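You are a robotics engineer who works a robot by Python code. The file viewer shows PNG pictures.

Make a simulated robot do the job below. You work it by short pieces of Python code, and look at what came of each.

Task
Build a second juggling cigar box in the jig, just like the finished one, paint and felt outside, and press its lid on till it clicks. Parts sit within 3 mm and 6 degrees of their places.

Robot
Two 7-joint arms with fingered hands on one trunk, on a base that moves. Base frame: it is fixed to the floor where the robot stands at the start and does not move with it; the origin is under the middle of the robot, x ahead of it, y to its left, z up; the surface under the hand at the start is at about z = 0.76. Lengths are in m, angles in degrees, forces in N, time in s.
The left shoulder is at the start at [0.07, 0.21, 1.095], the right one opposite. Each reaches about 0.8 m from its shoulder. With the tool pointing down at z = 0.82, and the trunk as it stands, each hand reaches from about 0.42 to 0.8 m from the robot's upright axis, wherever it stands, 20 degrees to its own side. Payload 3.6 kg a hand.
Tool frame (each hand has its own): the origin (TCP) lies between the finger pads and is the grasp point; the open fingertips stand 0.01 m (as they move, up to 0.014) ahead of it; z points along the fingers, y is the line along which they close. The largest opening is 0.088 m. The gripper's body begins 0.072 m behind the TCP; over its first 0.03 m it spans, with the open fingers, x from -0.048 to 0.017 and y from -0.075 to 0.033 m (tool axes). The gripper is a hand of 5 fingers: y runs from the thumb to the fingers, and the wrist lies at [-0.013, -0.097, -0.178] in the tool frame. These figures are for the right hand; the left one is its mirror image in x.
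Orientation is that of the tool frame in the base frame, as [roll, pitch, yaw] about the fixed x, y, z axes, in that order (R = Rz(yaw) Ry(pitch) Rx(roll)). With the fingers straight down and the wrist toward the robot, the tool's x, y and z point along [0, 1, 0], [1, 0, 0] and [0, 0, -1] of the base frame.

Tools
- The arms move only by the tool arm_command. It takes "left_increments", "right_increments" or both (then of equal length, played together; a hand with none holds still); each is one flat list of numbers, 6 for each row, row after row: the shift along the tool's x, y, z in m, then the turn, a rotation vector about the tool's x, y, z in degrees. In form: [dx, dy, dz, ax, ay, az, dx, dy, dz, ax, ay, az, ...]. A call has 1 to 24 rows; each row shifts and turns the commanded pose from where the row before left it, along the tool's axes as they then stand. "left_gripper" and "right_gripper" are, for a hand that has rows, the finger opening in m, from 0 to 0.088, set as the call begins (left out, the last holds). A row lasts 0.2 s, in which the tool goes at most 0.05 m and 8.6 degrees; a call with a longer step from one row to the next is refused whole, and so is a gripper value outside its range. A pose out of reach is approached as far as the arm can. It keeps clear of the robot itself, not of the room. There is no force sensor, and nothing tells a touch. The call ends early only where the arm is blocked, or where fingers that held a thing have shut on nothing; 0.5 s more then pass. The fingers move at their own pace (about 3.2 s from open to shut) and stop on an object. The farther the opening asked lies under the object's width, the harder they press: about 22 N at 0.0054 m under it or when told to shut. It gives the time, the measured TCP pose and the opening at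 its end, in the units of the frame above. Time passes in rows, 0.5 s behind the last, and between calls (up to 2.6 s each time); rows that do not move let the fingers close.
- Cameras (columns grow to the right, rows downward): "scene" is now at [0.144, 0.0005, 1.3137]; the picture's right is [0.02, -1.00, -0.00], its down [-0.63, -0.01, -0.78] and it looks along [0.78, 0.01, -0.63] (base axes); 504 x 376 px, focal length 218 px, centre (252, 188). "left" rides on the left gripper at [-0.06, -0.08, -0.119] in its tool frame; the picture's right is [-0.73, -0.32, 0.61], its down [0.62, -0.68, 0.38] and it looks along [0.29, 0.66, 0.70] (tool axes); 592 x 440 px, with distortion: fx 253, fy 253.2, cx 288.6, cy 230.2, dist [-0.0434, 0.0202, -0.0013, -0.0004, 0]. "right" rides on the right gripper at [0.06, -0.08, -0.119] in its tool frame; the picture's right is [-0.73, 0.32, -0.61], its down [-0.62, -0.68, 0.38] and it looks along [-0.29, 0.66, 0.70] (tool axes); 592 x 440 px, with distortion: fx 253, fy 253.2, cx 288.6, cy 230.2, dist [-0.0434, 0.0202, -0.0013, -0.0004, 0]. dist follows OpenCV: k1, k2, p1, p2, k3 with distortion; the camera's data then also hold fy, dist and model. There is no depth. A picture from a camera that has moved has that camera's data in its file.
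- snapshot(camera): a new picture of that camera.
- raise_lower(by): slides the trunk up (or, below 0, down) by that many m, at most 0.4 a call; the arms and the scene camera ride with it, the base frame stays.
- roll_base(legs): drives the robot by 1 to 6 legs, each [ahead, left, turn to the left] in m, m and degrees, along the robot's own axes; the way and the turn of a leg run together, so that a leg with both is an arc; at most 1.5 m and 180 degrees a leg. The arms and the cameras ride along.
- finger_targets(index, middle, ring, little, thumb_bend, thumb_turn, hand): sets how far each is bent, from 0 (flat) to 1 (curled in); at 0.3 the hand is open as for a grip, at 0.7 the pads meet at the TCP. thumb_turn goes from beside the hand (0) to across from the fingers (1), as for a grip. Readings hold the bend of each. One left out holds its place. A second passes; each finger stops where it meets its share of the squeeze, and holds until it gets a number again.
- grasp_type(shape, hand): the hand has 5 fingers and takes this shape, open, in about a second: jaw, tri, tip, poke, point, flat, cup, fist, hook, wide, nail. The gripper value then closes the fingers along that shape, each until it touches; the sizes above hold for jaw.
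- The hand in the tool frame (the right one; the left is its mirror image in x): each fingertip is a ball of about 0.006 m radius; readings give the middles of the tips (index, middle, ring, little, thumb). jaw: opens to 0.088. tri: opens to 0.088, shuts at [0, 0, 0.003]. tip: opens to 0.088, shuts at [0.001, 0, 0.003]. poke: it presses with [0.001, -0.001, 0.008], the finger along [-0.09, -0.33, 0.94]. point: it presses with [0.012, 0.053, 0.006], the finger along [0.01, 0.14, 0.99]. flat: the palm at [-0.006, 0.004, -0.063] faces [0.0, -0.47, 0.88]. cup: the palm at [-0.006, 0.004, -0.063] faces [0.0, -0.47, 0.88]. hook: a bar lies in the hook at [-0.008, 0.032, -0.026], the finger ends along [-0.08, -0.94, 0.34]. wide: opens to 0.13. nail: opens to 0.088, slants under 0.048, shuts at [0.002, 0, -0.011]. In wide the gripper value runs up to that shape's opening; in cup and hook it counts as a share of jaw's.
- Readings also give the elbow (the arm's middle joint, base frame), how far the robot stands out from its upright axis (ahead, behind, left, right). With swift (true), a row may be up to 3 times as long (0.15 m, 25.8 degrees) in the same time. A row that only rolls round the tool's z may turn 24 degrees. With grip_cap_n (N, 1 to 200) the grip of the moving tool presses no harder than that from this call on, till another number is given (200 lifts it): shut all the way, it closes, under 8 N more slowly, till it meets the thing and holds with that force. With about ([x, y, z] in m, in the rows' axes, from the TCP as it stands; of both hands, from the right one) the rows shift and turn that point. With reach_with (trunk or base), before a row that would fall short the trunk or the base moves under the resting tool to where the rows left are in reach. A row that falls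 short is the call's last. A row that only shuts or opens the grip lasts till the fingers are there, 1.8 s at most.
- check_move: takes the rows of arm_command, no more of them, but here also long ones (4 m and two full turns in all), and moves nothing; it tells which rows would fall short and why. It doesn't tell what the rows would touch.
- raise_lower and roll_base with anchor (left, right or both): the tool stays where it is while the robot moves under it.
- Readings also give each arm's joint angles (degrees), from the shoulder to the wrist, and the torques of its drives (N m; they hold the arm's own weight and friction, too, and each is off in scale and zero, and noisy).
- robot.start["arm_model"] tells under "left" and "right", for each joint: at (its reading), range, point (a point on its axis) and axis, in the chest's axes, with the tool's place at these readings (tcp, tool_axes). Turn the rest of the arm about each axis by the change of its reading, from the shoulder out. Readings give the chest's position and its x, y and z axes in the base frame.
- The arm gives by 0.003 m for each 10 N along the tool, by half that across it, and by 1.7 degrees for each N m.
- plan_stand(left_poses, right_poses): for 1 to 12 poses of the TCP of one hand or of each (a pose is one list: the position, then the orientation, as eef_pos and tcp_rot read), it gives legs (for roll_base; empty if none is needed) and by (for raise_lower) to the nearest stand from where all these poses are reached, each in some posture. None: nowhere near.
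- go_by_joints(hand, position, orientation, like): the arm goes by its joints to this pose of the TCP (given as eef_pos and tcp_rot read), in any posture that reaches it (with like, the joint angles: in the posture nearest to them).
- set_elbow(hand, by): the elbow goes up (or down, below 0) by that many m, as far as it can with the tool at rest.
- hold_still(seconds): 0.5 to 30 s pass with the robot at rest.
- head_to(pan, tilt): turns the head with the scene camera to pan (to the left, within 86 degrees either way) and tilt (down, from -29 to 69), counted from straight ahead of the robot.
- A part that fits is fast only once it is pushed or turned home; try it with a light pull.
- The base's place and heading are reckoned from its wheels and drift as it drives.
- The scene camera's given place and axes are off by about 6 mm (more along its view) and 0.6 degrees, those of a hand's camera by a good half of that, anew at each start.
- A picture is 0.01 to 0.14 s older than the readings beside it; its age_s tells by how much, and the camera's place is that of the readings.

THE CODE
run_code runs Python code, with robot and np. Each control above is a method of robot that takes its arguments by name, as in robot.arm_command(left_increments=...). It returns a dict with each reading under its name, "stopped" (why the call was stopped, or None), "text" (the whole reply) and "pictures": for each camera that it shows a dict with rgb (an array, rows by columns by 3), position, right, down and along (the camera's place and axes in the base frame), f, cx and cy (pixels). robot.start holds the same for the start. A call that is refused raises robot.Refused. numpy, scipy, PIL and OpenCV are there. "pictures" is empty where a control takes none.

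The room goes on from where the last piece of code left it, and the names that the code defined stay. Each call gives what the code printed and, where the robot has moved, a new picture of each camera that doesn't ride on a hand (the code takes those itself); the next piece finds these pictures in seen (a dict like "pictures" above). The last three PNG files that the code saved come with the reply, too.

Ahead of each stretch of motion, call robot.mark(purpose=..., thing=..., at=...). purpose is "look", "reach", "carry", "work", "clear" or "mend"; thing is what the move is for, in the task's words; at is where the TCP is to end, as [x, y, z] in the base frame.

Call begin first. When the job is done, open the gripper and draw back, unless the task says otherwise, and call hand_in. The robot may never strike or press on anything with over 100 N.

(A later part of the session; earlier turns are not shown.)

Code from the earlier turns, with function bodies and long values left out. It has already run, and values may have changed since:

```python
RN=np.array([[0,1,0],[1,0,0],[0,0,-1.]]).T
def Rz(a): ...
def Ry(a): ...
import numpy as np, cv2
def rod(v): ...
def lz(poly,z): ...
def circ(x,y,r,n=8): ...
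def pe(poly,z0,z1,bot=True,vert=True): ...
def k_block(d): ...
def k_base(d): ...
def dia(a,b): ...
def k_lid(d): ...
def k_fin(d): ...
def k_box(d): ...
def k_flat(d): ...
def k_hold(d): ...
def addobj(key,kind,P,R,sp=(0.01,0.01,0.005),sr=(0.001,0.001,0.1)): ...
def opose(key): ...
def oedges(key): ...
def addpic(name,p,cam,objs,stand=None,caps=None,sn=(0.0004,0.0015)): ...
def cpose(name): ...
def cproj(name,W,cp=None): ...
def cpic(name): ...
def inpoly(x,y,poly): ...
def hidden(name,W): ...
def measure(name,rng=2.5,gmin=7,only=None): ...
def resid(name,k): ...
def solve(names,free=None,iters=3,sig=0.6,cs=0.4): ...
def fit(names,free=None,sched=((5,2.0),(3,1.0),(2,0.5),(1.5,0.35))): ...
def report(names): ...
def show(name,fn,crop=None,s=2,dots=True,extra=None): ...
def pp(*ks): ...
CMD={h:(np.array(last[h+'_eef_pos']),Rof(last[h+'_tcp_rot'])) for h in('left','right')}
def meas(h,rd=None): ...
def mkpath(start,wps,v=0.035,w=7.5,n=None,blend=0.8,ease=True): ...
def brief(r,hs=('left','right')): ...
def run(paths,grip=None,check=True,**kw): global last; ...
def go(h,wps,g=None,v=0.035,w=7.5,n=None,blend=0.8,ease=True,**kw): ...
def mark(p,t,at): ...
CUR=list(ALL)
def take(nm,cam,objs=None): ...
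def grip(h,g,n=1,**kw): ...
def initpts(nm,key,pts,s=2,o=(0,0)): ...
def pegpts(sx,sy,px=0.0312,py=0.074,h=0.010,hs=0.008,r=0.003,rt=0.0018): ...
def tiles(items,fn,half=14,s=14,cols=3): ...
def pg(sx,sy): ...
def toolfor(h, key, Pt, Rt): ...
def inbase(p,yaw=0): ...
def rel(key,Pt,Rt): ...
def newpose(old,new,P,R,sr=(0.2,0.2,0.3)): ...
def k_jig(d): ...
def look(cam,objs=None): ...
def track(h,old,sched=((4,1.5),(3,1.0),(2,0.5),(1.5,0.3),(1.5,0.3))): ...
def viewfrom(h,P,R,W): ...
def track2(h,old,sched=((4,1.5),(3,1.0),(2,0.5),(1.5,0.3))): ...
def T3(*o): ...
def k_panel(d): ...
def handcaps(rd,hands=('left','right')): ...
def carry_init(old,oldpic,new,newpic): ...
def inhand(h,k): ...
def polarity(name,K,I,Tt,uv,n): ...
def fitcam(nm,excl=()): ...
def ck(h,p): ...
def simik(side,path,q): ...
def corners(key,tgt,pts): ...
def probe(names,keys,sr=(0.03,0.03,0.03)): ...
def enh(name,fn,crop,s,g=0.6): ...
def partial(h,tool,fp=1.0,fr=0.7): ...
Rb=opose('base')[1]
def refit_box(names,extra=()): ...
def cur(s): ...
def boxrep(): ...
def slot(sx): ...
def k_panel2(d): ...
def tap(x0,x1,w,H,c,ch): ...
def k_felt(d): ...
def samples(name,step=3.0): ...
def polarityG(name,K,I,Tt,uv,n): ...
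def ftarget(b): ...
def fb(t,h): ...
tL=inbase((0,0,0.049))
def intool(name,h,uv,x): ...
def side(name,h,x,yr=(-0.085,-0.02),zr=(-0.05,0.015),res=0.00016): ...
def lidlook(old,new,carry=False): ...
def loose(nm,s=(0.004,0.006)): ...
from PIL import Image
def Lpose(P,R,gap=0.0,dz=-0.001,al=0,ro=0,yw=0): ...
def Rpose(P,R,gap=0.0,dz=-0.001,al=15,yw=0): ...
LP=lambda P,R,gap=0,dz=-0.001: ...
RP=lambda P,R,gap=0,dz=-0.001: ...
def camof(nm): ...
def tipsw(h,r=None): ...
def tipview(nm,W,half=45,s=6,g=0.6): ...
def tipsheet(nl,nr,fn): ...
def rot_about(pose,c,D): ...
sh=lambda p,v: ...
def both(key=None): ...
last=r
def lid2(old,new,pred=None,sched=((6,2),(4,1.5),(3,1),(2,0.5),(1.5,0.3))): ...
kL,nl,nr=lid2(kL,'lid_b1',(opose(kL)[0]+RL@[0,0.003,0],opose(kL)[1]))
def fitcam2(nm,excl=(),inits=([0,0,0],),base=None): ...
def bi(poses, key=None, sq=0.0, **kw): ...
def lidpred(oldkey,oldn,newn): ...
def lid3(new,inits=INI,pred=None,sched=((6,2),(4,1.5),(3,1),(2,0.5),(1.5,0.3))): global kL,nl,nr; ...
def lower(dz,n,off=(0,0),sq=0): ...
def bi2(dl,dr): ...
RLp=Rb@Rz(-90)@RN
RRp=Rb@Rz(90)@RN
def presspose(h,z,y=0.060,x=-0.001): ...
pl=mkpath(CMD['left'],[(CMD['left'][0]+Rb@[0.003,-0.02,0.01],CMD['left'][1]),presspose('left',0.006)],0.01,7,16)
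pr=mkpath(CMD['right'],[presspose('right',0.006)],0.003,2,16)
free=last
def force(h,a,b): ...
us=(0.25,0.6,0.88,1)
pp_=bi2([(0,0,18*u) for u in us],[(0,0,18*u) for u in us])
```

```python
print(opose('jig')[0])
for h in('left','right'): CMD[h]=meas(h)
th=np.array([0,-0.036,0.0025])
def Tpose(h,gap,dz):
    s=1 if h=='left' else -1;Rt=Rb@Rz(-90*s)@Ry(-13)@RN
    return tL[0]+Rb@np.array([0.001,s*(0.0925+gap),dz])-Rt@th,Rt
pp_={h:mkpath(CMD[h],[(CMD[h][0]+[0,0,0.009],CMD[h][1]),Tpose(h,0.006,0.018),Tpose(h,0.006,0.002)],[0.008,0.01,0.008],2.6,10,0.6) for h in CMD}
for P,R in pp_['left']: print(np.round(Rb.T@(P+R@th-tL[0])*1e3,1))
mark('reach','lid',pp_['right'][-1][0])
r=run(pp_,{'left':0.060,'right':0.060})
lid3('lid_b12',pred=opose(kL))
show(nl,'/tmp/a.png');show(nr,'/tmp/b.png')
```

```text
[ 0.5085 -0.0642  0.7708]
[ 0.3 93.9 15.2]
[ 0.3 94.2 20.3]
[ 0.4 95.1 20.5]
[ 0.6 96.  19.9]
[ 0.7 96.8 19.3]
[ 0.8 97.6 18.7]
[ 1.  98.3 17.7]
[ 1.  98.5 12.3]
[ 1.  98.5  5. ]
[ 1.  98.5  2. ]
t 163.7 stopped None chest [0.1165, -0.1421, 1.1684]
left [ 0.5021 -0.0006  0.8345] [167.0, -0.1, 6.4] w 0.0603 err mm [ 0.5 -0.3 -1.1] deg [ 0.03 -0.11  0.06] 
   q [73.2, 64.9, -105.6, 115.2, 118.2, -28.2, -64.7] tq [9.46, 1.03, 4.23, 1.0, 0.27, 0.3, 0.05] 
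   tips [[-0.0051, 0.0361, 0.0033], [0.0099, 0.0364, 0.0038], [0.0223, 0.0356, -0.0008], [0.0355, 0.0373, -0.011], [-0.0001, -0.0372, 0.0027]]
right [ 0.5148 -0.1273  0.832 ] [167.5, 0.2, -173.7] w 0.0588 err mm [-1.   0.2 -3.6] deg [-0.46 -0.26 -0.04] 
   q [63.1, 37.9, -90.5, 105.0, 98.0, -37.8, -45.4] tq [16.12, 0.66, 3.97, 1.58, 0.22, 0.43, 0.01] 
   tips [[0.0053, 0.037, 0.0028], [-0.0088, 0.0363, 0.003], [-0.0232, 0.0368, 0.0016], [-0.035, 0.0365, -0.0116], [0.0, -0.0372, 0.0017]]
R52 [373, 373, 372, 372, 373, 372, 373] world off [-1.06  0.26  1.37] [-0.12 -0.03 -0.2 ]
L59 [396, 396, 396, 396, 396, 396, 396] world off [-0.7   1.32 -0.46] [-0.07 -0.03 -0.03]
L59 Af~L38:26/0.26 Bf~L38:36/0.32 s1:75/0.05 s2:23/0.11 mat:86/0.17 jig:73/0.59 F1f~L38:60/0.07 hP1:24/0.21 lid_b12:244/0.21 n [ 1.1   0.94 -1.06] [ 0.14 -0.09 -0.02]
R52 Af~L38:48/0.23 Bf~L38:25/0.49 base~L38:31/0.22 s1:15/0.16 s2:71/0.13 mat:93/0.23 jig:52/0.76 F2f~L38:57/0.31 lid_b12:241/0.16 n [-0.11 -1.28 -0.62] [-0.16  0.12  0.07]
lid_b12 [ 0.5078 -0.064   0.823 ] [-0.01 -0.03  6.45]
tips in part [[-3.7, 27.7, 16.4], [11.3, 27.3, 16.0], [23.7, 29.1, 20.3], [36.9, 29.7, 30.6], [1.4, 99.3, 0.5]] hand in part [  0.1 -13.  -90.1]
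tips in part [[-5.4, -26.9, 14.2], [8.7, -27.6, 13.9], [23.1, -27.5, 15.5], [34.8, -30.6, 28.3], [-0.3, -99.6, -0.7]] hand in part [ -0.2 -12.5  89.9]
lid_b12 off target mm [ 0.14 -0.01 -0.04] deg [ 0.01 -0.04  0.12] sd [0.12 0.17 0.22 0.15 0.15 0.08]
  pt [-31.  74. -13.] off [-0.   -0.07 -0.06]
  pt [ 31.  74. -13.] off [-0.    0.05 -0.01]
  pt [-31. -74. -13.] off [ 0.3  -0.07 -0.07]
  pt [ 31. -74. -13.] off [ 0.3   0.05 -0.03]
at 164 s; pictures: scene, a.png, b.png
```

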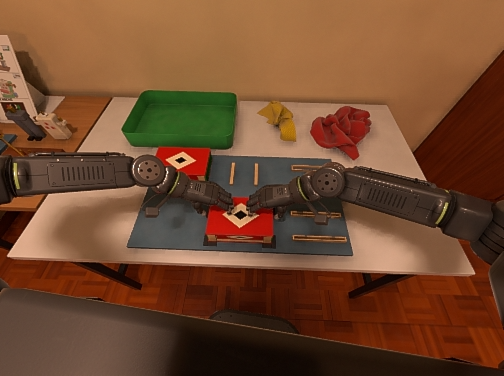

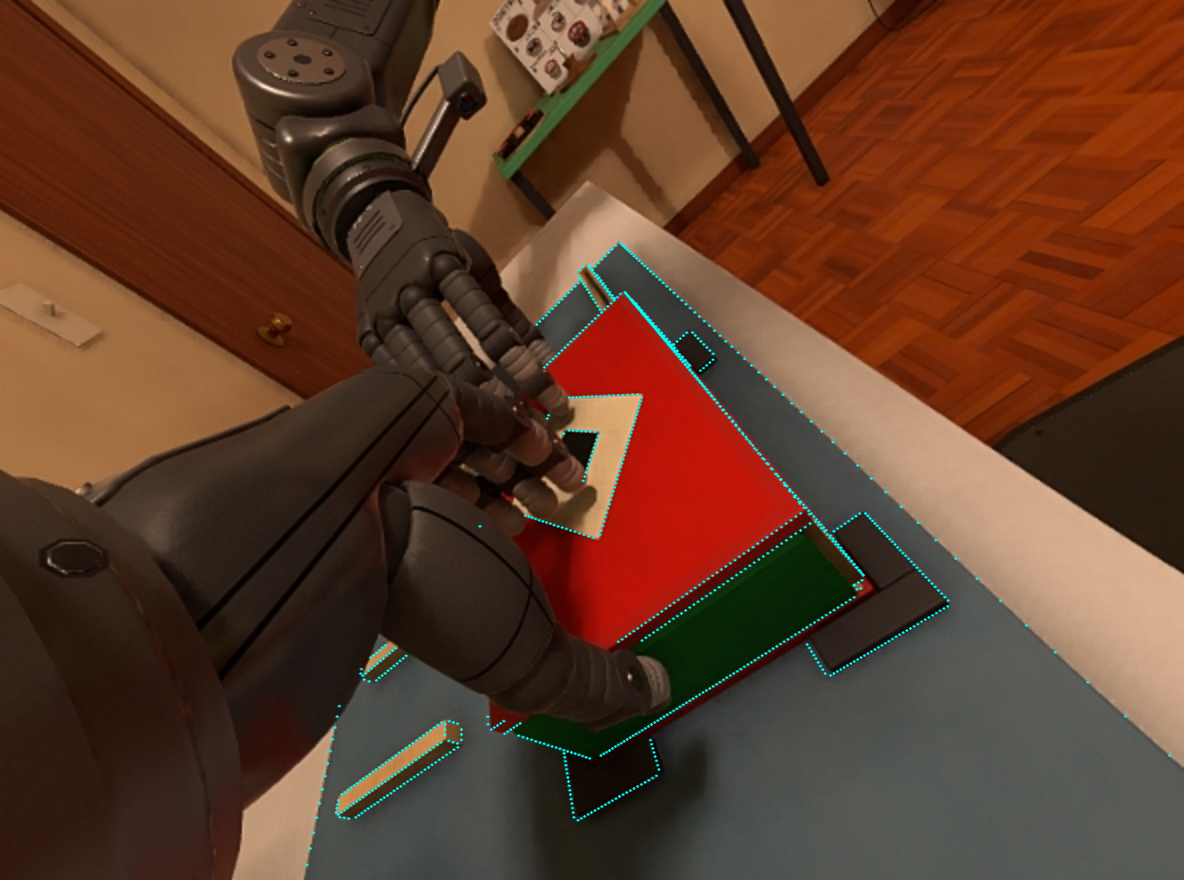

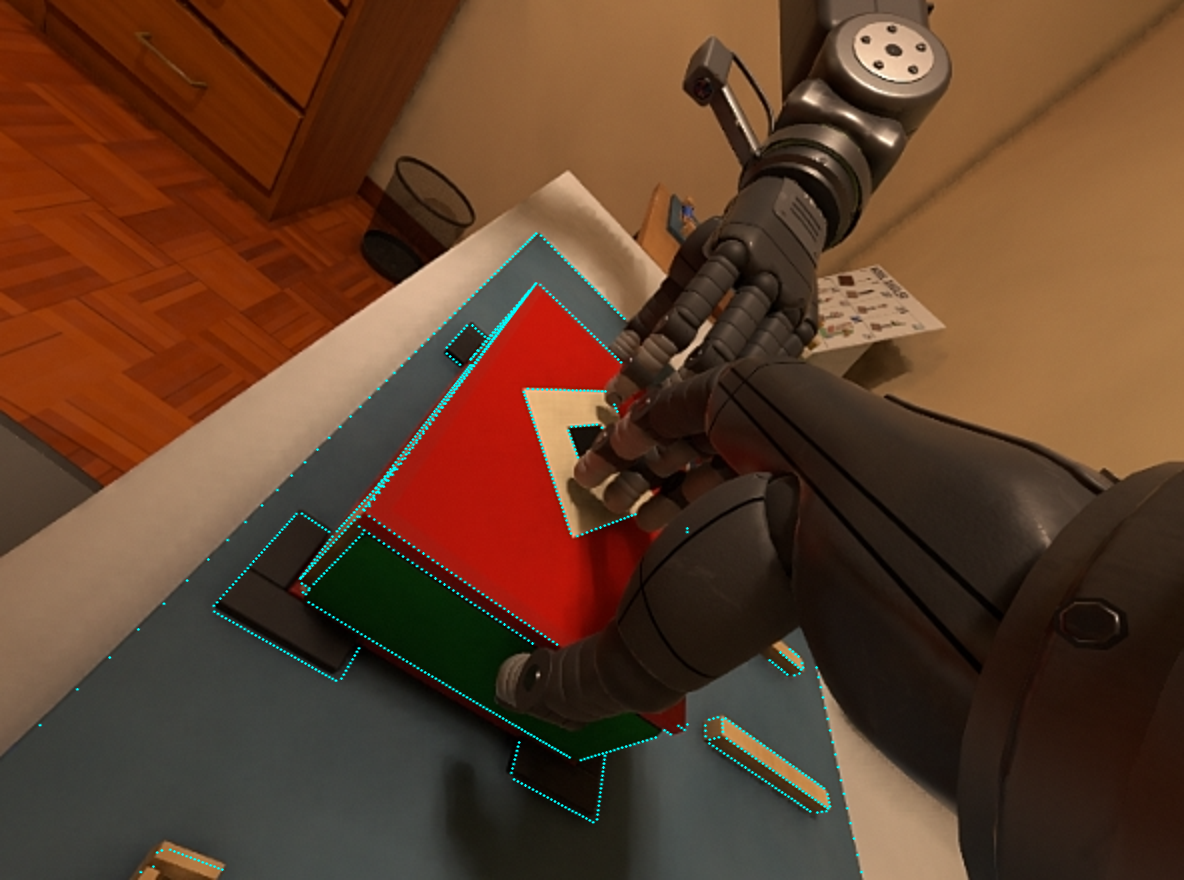

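```python
free=last
pp_=bi2([(-0.5,-3,1),(-0.5,-6.5,1.3),(-0.5,-8.6,1.3),(-0.5,-9.6,1.3)],[(1,2.5,0.6),(1.2,5.3,0.8),(1.2,7.4,0.8),(1.2,8.4,0.8)])
mark('work','lid',pp_['right'][-1][0])
r=run(pp_);print('force',force('left',free,last),force('right',free,last))
lid3('lid_b13',pred=opose(kL));nl_c,nr_c=nl,nr
enh(nl,'/tmp/a.png',(230,200,490,400),4.5);enh(nr,'/tmp/b.png',(90,220,350,420),4.5)
```

```text
t 165.1 stopped None chest [0.1165, -0.1422, 1.1685]
left [ 0.5017 -0.0091  0.8361] [167.1, -0.1, 6.4] w 0.0605 err mm [-0.5  0.8 -0.8] deg [ 0.13 -0.1   0.06] 
   q [73.8, 63.6, -106.2, 115.6, 116.3, -27.2, -62.0] tq [8.62, 0.22, 4.0, 0.53, 0.26, 0.55, 0.08] 
   tips [[-0.0051, 0.0361, 0.0033], [0.0099, 0.0364, 0.0038], [0.0223, 0.0356, -0.0008], [0.0355, 0.0373, -0.011], [-0.0004, -0.0384, 0.0022]]
right [ 0.5152 -0.1192  0.8343] [167.5, 0.2, -173.7] w 0.0631 err mm [-0.8 -0.2 -2.1] deg [-0.46 -0.26 -0.04] 
   q [63.4, 36.4, -90.6, 104.4, 97.1, -37.7, -44.0] tq [17.56, -0.12, 4.02, 2.46, 0.28, 0.6, 0.06] 
   tips [[0.0053, 0.037, 0.0028], [-0.0088, 0.0363, 0.003], [-0.0232, 0.0368, 0.0016], [-0.035, 0.0365, -0.0116], [-0.0003, -0.0391, 0.0021]]
force [ 1.8 -2.7 -3.9] [-0.8  0.3  2.7]
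R53 [394, 394, 395, 394, 395, 394, 394] world off [-0.1   0.25  0.33] [-0.15  0.09 -0.05]
L60 [396, 395, 396, 396, 396, 395, 396] world off [-2.35  1.16 -0.25] [-0.05 -0.    0.05]
L60 Af~L38:26/0.13 Bf~L38:40/0.39 s1:75/0.05 s2:29/0.08 mat:85/0.33 jig:73/0.30 F1f~L38:62/0.07 hP1:25/0.26 lid_b13:232/0.15 hP2:3/0.98 n [ 1.73 -0.41 -1.99] [ 0.05 -0.02 -0.1 ]
R53 Af~L38:50/0.44 Bf~L38:27/0.29 s1:17/0.13 s2:74/0.14 mat:93/0.17 base~L38:27/0.32 jig:65/0.82 F2f~L38:70/0.26 lid_b13:252/0.17 n [-0.7  -0.16  0.61] [-0.11  0.04  0.01]
lid_b13 [ 0.508  -0.0642  0.8231] [-0.11  0.09  6.45]
tips in part [[-5.2, 19.5, 17.9], [9.8, 19.1, 17.5], [22.1, 20.9, 21.9], [35.3, 21.5, 32.2], [-0.4, 92.4, 2.5]] hand in part [  0.2 -12.8 -90.1]
tips in part [[-4.3, -18.7, 16.4], [9.8, -19.4, 16.1], [24.2, -19.2, 17.7], [35.9, -22.5, 30.6], [1.2, -93.1, 0.5]] hand in part [ -0.3 -12.6  89.9]
lid_b13 off target mm [ 0.29 -0.25  0.04] deg [-0.1   0.08  0.11] sd [0.15 0.16 0.26 0.14 0.14 0.08]
  pt [-31.  74. -13.] off [ 0.12 -0.34 -0.04]
  pt [ 31.  74. -13.] off [ 0.12 -0.22 -0.13]
  pt [-31. -74. -13.] off [ 0.42 -0.34  0.21]
  pt [ 31. -74. -13.] off [ 0.42 -0.22  0.12]
at 165 s; pictures: scene, a.png, b.png
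```

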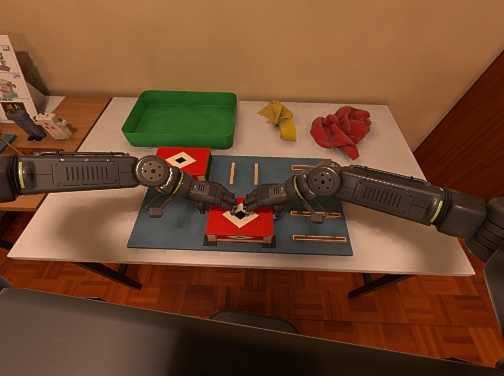

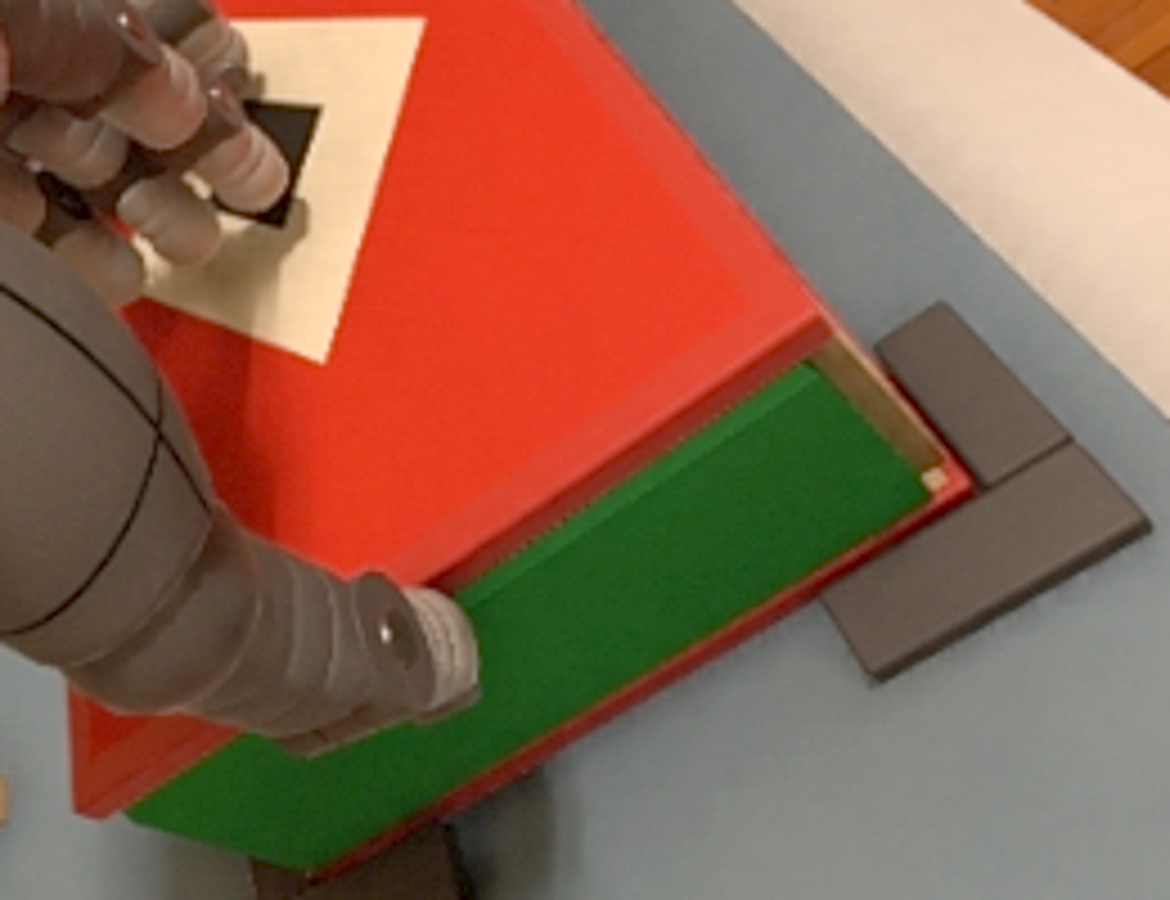

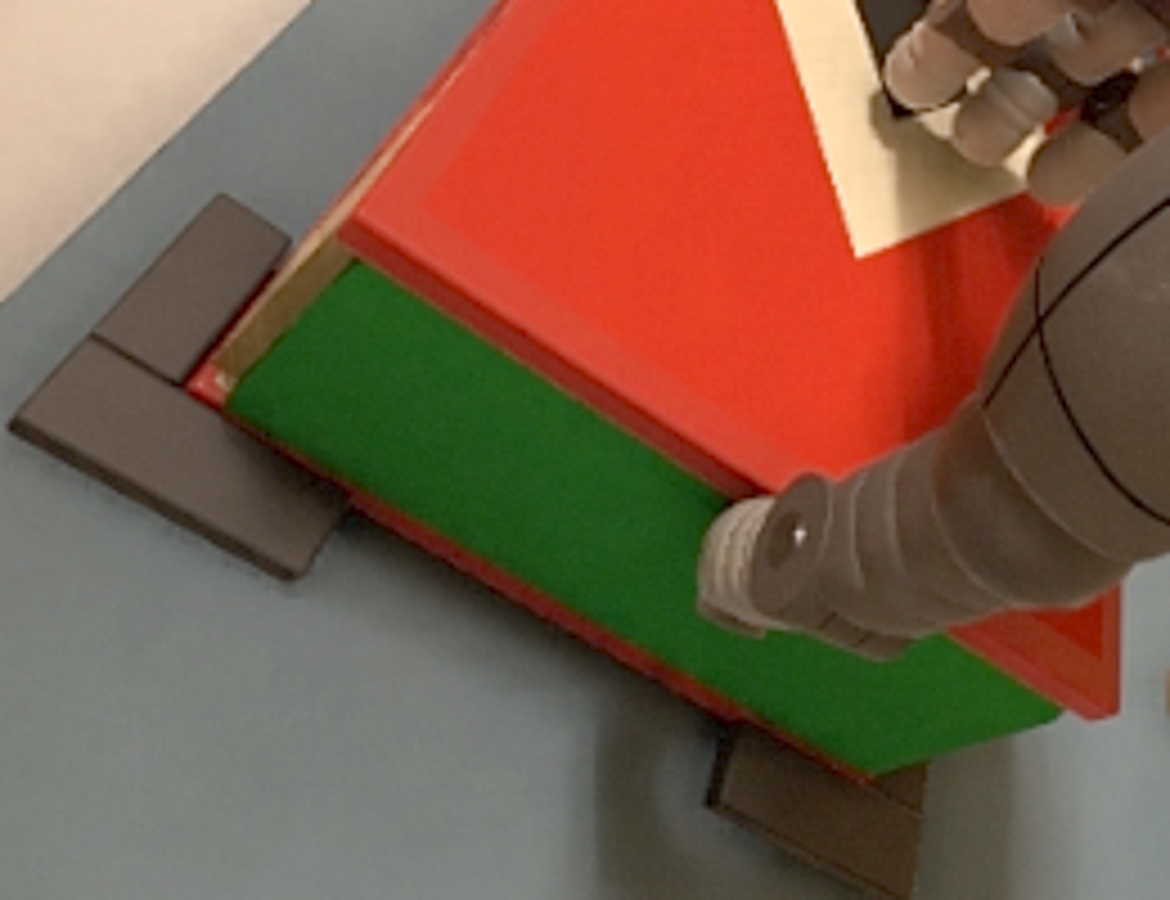

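```python
pp_=bi2([(0,-1.6,0),(0,-1.8,0.6),(0,-1.8,1.7),(0,-1.8,2.7)],[(0,1.6,0),(0,1.8,0.4),(0,1.8,1.3),(0,1.8,2.1)])
mark('work','lid',pp_['right'][-1][0])
r=run(pp_);print('force',force('left',free,last),force('right',free,last))
BOXK=[k for k in CUR if '~' in k]
_f2=fitcam2
def fitcam2(nm,excl=(),inits=([0,0,0],),base=None): return _f2(nm,list(excl)+BOXK,inits,base)
lid3('lid_b14');fitcam2=_f2
enh(nl,'/tmp/a.png',(230,200,490,400),4.5);enh(nr,'/tmp/b.png',(90,220,350,420),4.5)
```

```text
t 166.6 stopped None chest [0.1169, -0.1421, 1.1684]
left [ 0.5021 -0.0107  0.8371] [167.1, -0.1, 6.4] w 0.0601 err mm [-0.3  1.  -2.5] deg [ 0.13 -0.1   0.06] 
   q [74.1, 63.6, -106.3, 116.0, 115.7, -27.2, -61.0] tq [9.32, -0.37, 5.39, 1.8, 0.74, 1.05, 0.07] 
   tips [[-0.0051, 0.0361, 0.0033], [0.0099, 0.0364, 0.0038], [0.0223, 0.0356, -0.0008], [0.0355, 0.0373, -0.011], [0.0, -0.0401, 0.0011]]
right [ 0.514  -0.1187  0.8324] [167.6, 0.1, -173.8] w 0.0601 err mm [-1.8 -1.5 -6.1] deg [-0.57 -0.17 -0.14] 
   q [63.5, 36.4, -90.7, 104.6, 96.7, -37.7, -43.3] tq [17.0, -1.8, 4.84, 3.72, 0.64, 1.28, 0.07] 
   tips [[0.0053, 0.037, 0.0028], [-0.0088, 0.0363, 0.003], [-0.0232, 0.0368, 0.0016], [-0.035, 0.0365, -0.0116], [0.0005, -0.039, 0.0021]]
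force [ 1.2 -4.3 -0.2] [-1.8  3.9  3.6]
R54 [253, 253, 253, 253, 253, 253, 253] world off [-0.22 -0.23 -0.02] [-0.11  0.05  0.03]
L61 [288, 288, 288, 288, 288, 288, 288] world off [-0.51  1.17  0.34] [0.06 0.05 0.08]
L61 s1:75/0.10 s2:27/0.06 mat:85/0.22 jig:77/1.09 hP1:26/0.43 Af~L38:26/0.40 Bf~L38:46/0.39 lid_b14:237/0.16 F1f~L38:64/0.10 base~L38:23/0.38 n [ 0.62 -0.3  -0.87] [-0.18 -0.08 -0.12]
R54 s1:23/0.12 s2:72/0.11 mat:92/0.07 jig:77/0.47 Af~L38:50/0.63 Bf~L38:27/0.25 base~L38:30/0.40 lid_b14:258/0.19 F2f~L38:70/0.42 n [-0.77  0.13 -0.22] [-0.03 -0.05 -0.07]
lid_b14 [ 0.5081 -0.0641  0.8233] [0.05 0.07 6.58]
tips in part [[-5.1, 17.8, 18.6], [9.9, 17.4, 18.2], [22.3, 19.1, 22.6], [35.4, 19.7, 32.9], [0.2, 92.5, 3.7]] hand in part [  0.2 -12.9 -90.2]
tips in part [[-5.5, -18.2, 14.3], [8.6, -18.9, 14.0], [23.0, -18.8, 15.5], [34.7, -22.0, 28.4], [-1.2, -92.6, -1.3]] hand in part [ -0.2 -12.4  89.7]
lid_b14 off target mm [ 0.44 -0.1   0.26] deg [0.07 0.06 0.24] sd [0.17 0.15 0.25 0.14 0.14 0.08]
  pt [-31.  74. -13.] off [ 0.12 -0.21  0.38]
  pt [ 31.  74. -13.] off [0.12 0.05 0.32]
  pt [-31. -74. -13.] off [ 0.74 -0.21  0.21]
  pt [ 31. -74. -13.] off [0.74 0.05 0.15]
at 167 s; pictures: scene, a.png, b.png
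```

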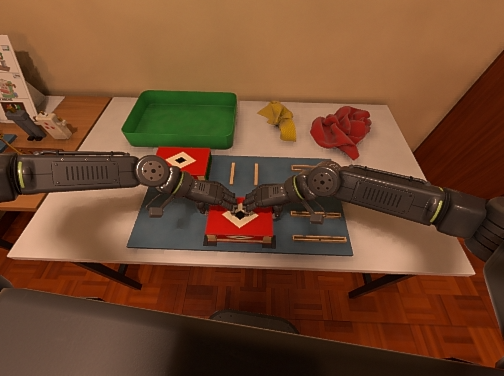

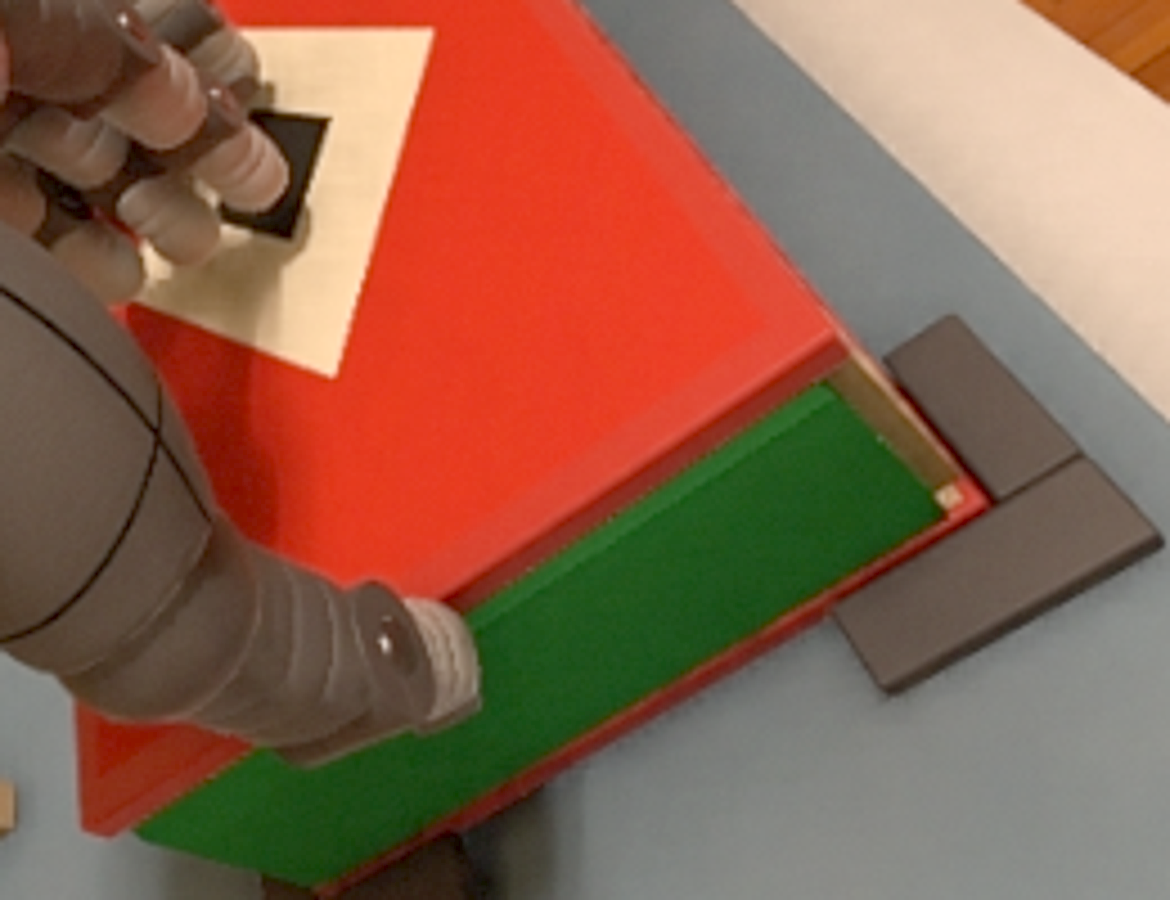

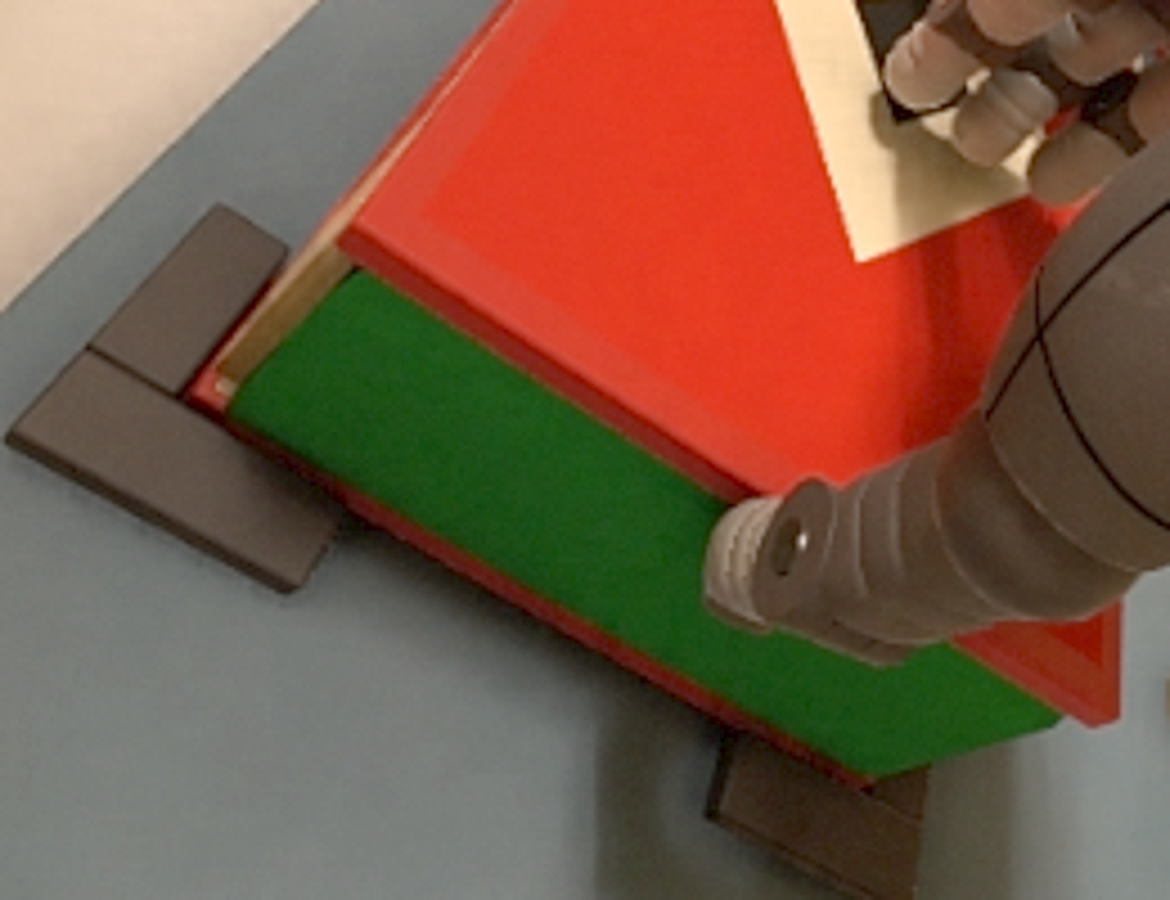

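```python
pp_=bi2([(0,-0.7,1),(0,-0.7,1.9)],[(0,0.7,1),(0,0.7,1.9)])
mark('work','lid',pp_['right'][-1][0])
r=run(pp_);print('force',force('left',free,last),force('right',free,last))
def fitcam2(nm,excl=(),inits=([0,0,0],),base=None): return _f2(nm,list(excl)+BOXK,inits,base)
lid3('lid_b15');fitcam2=_f2
enh(nl,'/tmp/a.png',(230,200,490,400),4.5);enh(nr,'/tmp/b.png',(90,220,350,420),4.5)
```

```text
t 167.6 stopped None chest [0.1169, -0.142, 1.1684]
left [ 0.5021 -0.0103  0.8393] [167.1, -0.1, 6.4] w 0.0601 err mm [-0.4  2.1 -2.2] deg [ 0.13 -0.1   0.06] 
   q [74.4, 63.7, -106.2, 116.2, 115.5, -27.4, -60.7] tq [10.05, -1.11, 5.25, 1.82, 0.89, 1.24, 0.06] 
   tips [[-0.0051, 0.0361, 0.0033], [0.0099, 0.0364, 0.0038], [0.0223, 0.0356, -0.0008], [0.0355, 0.0373, -0.011], [0.0008, -0.0393, 0.0019]]
right [ 0.5156 -0.1188  0.8346] [167.6, 0.1, -173.8] w 0.0621 err mm [-0.1 -2.3 -5.8] deg [-0.57 -0.17 -0.14] 
   q [63.7, 36.4, -90.6, 104.8, 96.6, -37.8, -43.0] tq [17.65, -3.07, 5.18, 4.03, 0.72, 1.54, 0.13] 
   tips [[0.0053, 0.037, 0.0028], [-0.0088, 0.0363, 0.003], [-0.0232, 0.0368, 0.0016], [-0.035, 0.0365, -0.0116], [-0.0003, -0.0389, 0.0032]]
force [ 2.3 -6.  -0.5] [-1.3  6.5  4. ]
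R55 [256, 256, 256, 256, 256, 256, 256] world off [ 0.78  0.37 -0.24] [-0.15 -0.08  0.06]
L62 [285, 285, 285, 285, 285, 285, 285] world off [-1.67  1.47 -0.73] [-0.08  0.02  0.05]
L62 s1:75/0.07 s2:27/0.07 mat:85/0.14 jig:74/0.50 hP1:26/0.31 hP2:4/0.77 Af~L38:26/0.34 Bf~L38:48/0.50 base~L38:22/0.28 lid_b15:240/0.16 F1f~L38:61/0.08 n [ 2.29  0.61 -1.46] [ 0.05 -0.09  0.02]
R55 s1:16/0.13 s2:75/0.11 mat:92/0.16 jig:80/1.13 Af~L38:49/0.59 Bf~L38:26/0.40 base~L38:31/0.49 lid_b15:263/0.19 F2f~L38:58/1.66 n [-0.49 -0.14  1.07] [-0.2   0.07 -0.16]
lid_b15 [ 0.5082 -0.0637  0.8245] [0.3  0.15 6.46]
tips in part [[-5.2, 17.9, 19.5], [9.8, 17.5, 19.2], [22.2, 19.3, 23.5], [35.3, 20.0, 33.9], [0.8, 91.6, 3.7]] hand in part [  0.3 -13.2 -90.1]
tips in part [[-4.0, -18.7, 15.4], [10.1, -19.5, 15.1], [24.5, -19.3, 16.6], [36.2, -22.4, 29.5], [1.4, -92.9, -0.9]] hand in part [ -0.3 -12.1  89.8]
lid_b15 off target mm [0.5  0.26 1.47] deg [0.32 0.14 0.12] sd [0.16 0.18 0.33 0.14 0.16 0.09]
  pt [-31.  74. -13.] off [0.31 0.27 1.96]
  pt [ 31.  74. -13.] off [0.31 0.4  1.81]
  pt [-31. -74. -13.] off [0.62 0.27 1.13]
  pt [ 31. -74. -13.] off [0.62 0.4  0.98]
at 168 s; pictures: scene, a.png, b.png
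```

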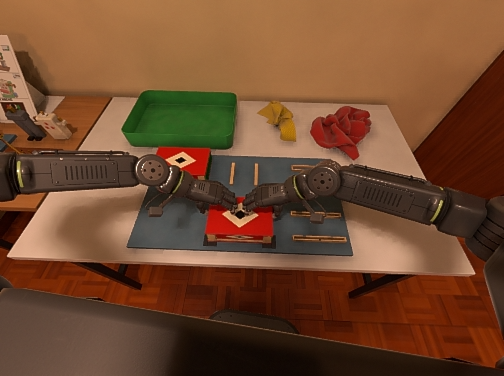

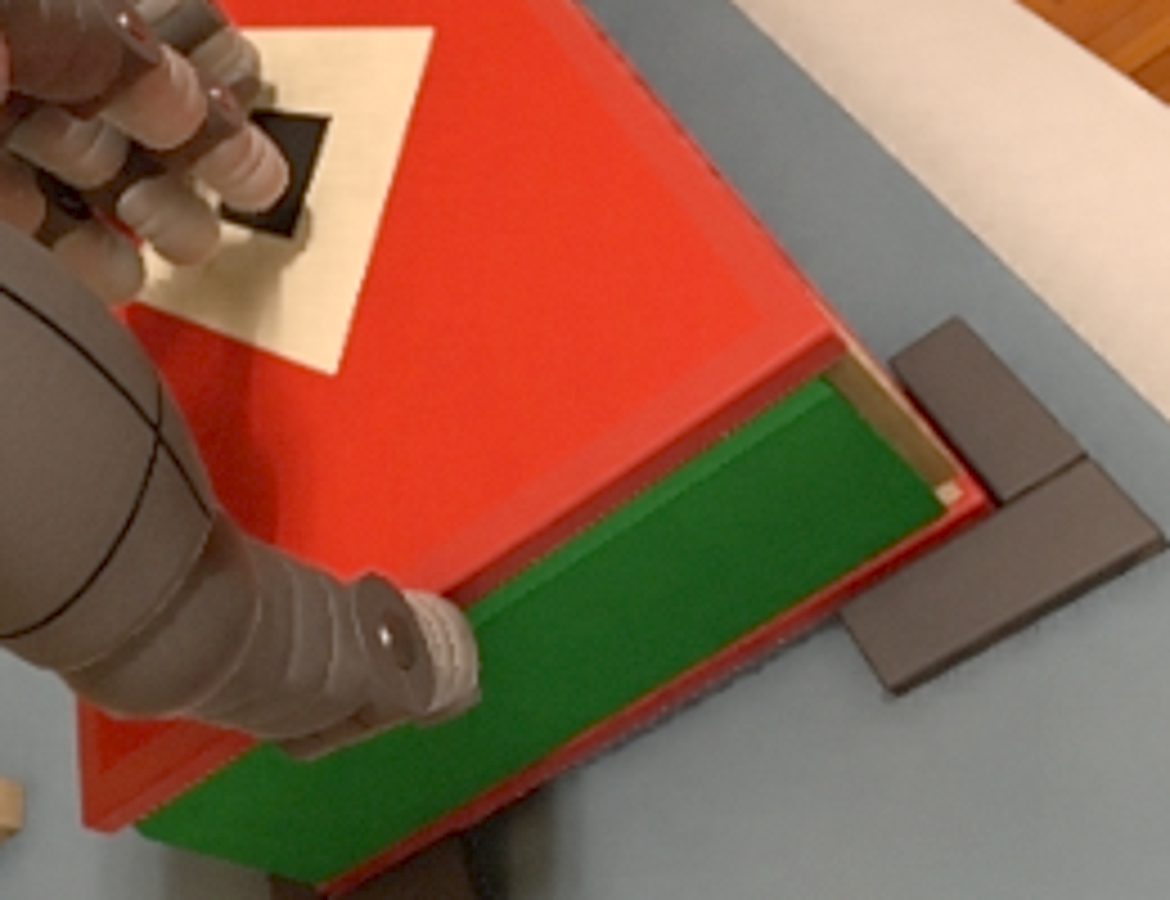

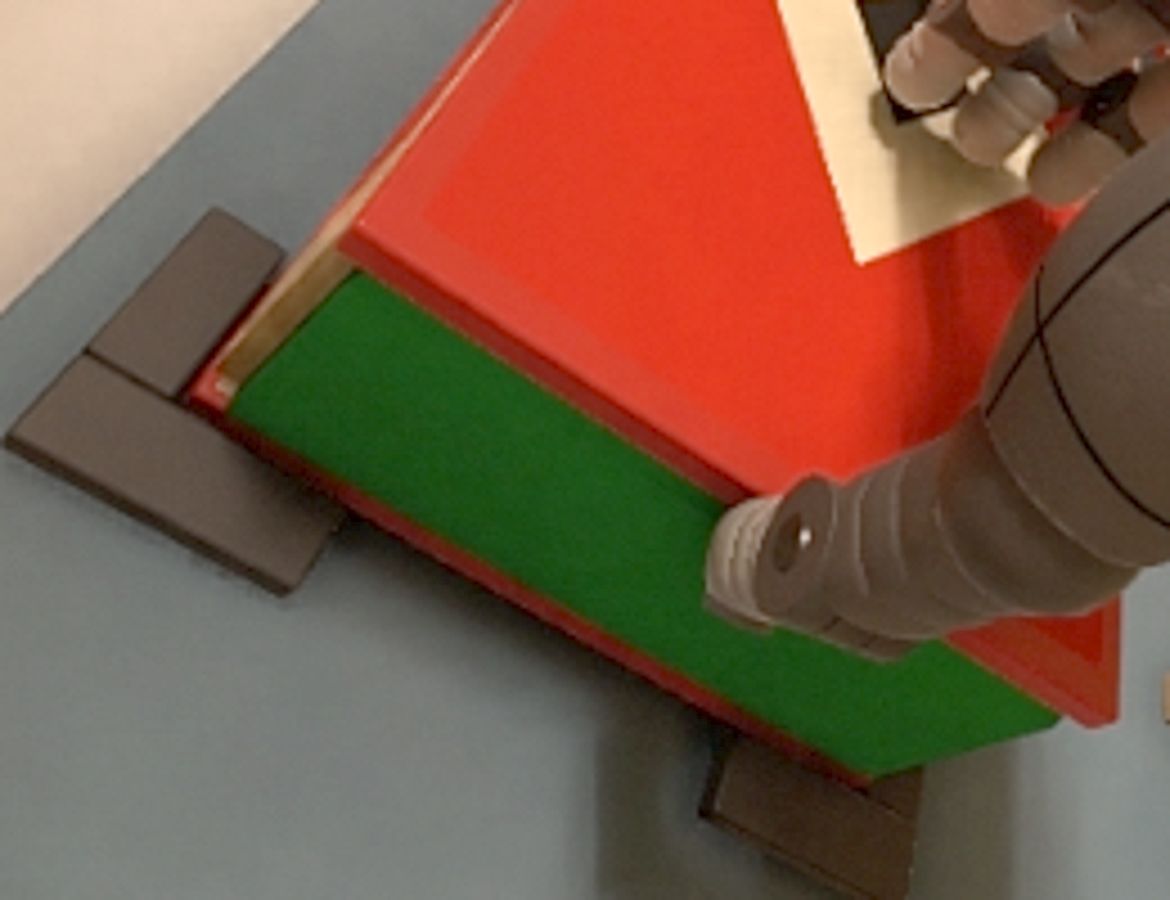

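```python
seq=[(0,0,-1.5),(0,0,-3.3),(0,0.5,-4.6),(0,3,-4.8),(0,8,-4.6),(0,16,-2),(-3,30,10),(-10,52,32),(-20,78,56),(-30,100,74),(-36,114,84),(-38,118,87)]
pp_=bi2(seq,[(x,-y,z) for x,y,z in seq])
mark('clear','box',pp_['right'][-1][0])
r=run(pp_)
lid3('lid_b16',pred=tL)
enh(nl,'/tmp/a.png',(100,60,480,360),3);enh(nr,'/tmp/b.png',(100,60,480,360),3)
im=robot.snapshot(camera='scene')['pictures']['scene']['rgb'];Image.fromarray(im[80:280,100:400]).resize((1200,800),Image.BICUBIC).save('/tmp/c.png')
```

```text
t 170.7 stopped None chest [0.1155, -0.1425, 1.1688]
left [0.4513 0.1007 0.9287] [166.9, -0.2, 6.3] w 0.0587 err mm [-0.4 -0.   0.3] deg [-0.06 -0.22 -0.04] 
   q [79.8, 90.9, -98.1, 125.6, 128.6, -48.4, -73.1] tq [5.15, 0.88, 4.03, -0.21, 0.39, 0.14, 0.08] 
   tips [[-0.0051, 0.0361, 0.0033], [0.0099, 0.0364, 0.0038], [0.0223, 0.0356, -0.0008], [0.0355, 0.0373, -0.011], [0.0005, -0.0369, 0.0018]]
right [ 0.4925 -0.2361  0.9223] [167.2, 0.2, -173.9] w 0.0612 err mm [ 1.5  1.9 -5.1] deg [-0.16 -0.23 -0.24] 
   q [69.1, 61.2, -83.7, 121.0, 112.3, -47.5, -52.4] tq [14.71, 2.6, 3.98, 0.73, 0.34, 0.26, 0.05] 
   tips [[0.0053, 0.037, 0.0028], [-0.0088, 0.0363, 0.003], [-0.0232, 0.0368, 0.0016], [-0.035, 0.0365, -0.0116], [0.0001, -0.0369, 0.0031]]
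R56 [681, 681, 681, 681, 681, 681, 681] world off [-0.58 -0.81 -0.27] [ 0.03 -0.    0.12]
L63 [441, 441, 441, 441, 441, 441, 441] world off [-1.23  0.85  1.05] [0.12 0.07 0.14]
L63 Af~L38:18/0.20 Bf~L38:17/0.14 base~L38:20/0.07 fin:12/0.09 s1:8/0.07 mat:175/0.49 label:33/0.06 jig:31/0.38 P2f~L38:42/0.29 F1f~L38:33/0.16 hP1:28/0.34 hP2:28/0.25 lid_b16:192/0.13 n [ 0.28 -0.81 -1.66] [-0.19  0.03 -0.09]
R56 Af~L38:24/0.18 Bf~L38:18/0.10 base~L38:19/0.09 mat:188/0.53 s2:4/0.23 jig:32/0.56 P2f~L38:46/0.22 F2f~L38:32/0.15 hP1:155/0.07 hP2:118/0.12 hF1:41/0.21 hF2:8/0.52 lid_b16:191/0.14 n [-0.66  0.01 -0.74] [ 0.07 -0.07 -0.05]
lid_b16 [ 0.5077 -0.0641  0.823 ] [0.01 0.09 6.42]
tips in part [[-42.9, 134.2, 110.6], [-27.9, 133.8, 110.3], [-15.6, 135.6, 114.6], [-2.4, 136.2, 125.0], [-37.1, 205.6, 95.5]] hand in part [  0.3 -13.1 -90.2]
tips in part [[-39.6, -132.4, 104.7], [-25.5, -133.2, 104.5], [-11.1, -133.1, 106.0], [0.6, -136.3, 118.9], [-34.7, -204.5, 88.1]] hand in part [ -0.3 -12.8  89.7]
lid_b16 off target mm [-0.04 -0.12 -0.09] deg [0.02 0.08 0.08] sd [0.19 0.29 0.31 0.16 0.19 0.16]
  pt [-31.  74. -13.] off [-0.17 -0.16 -0.02]
  pt [ 31.  74. -13.] off [-0.17 -0.07 -0.11]
  pt [-31. -74. -13.] off [ 0.04 -0.16 -0.08]
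  pt [ 31. -74. -13.] off [ 0.04 -0.07 -0.17]
at 171 s; pictures: scene, a.png, b.png, c.png
```

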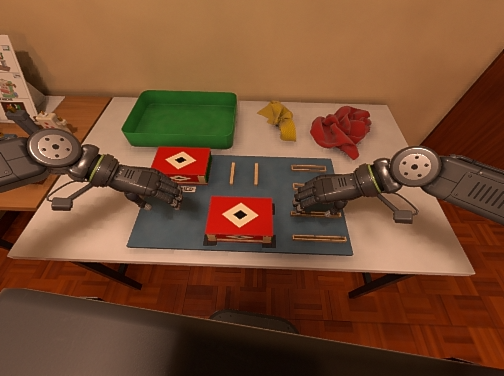

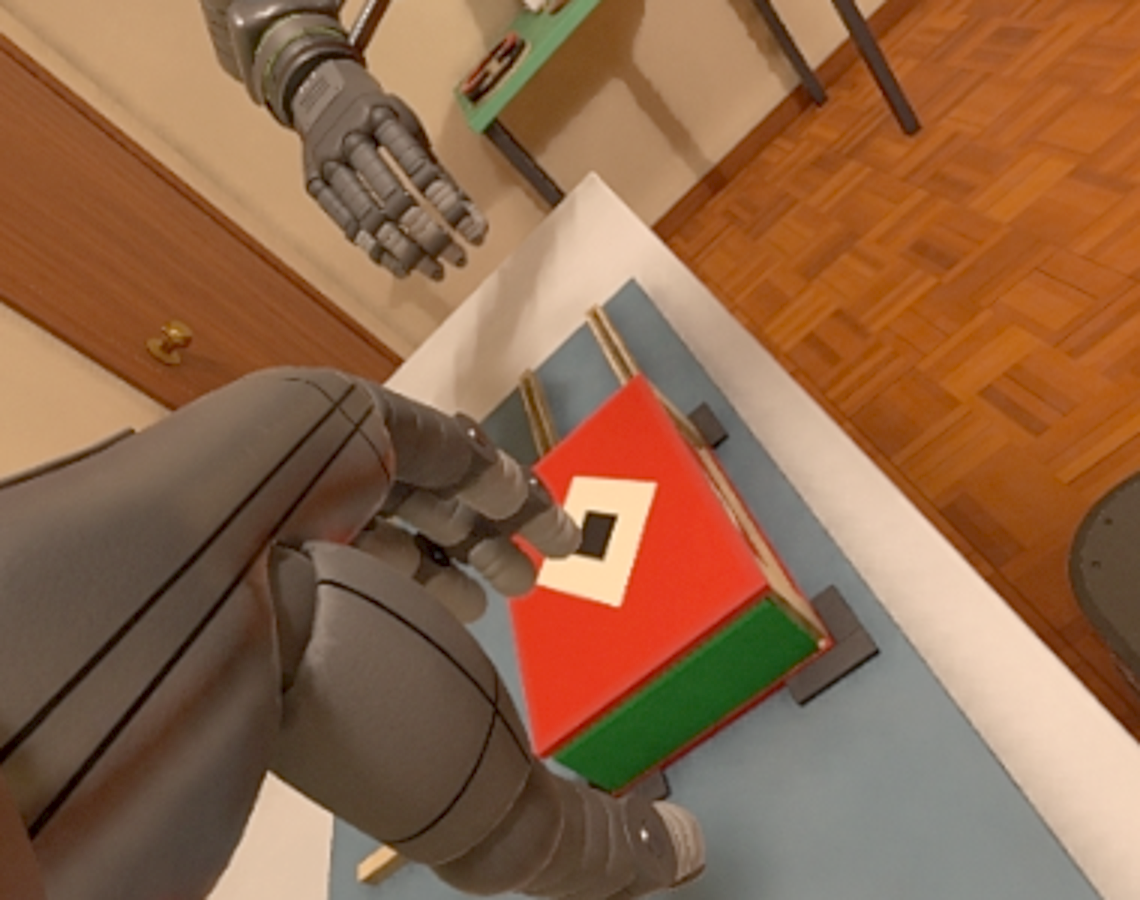

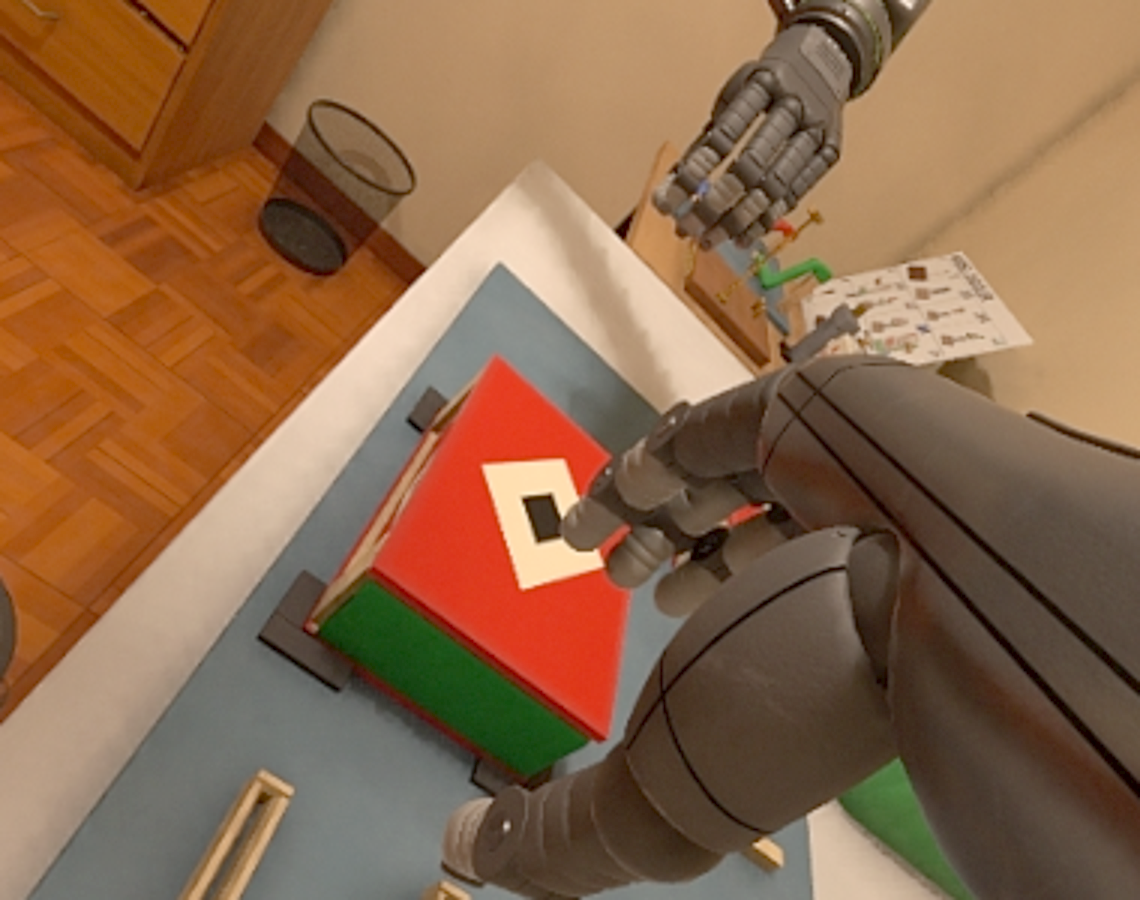

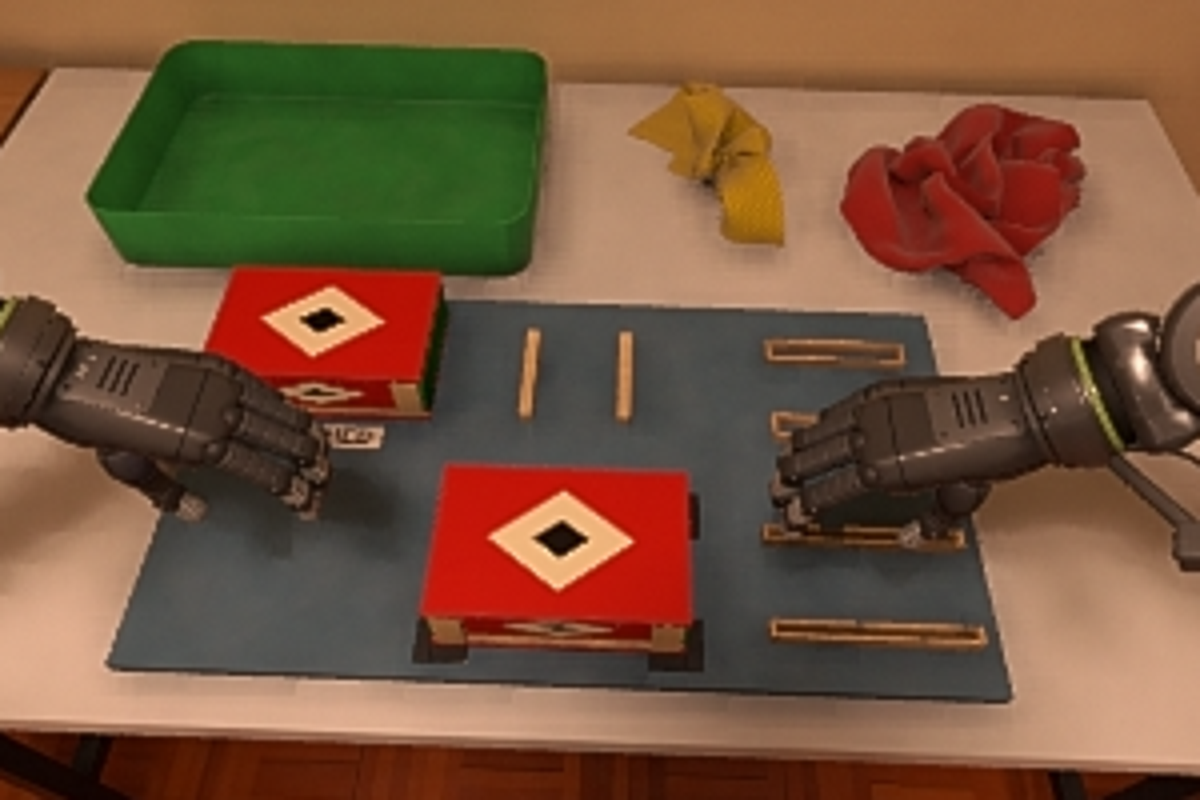

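Request:
hand_in()

```text
Handed in.
```

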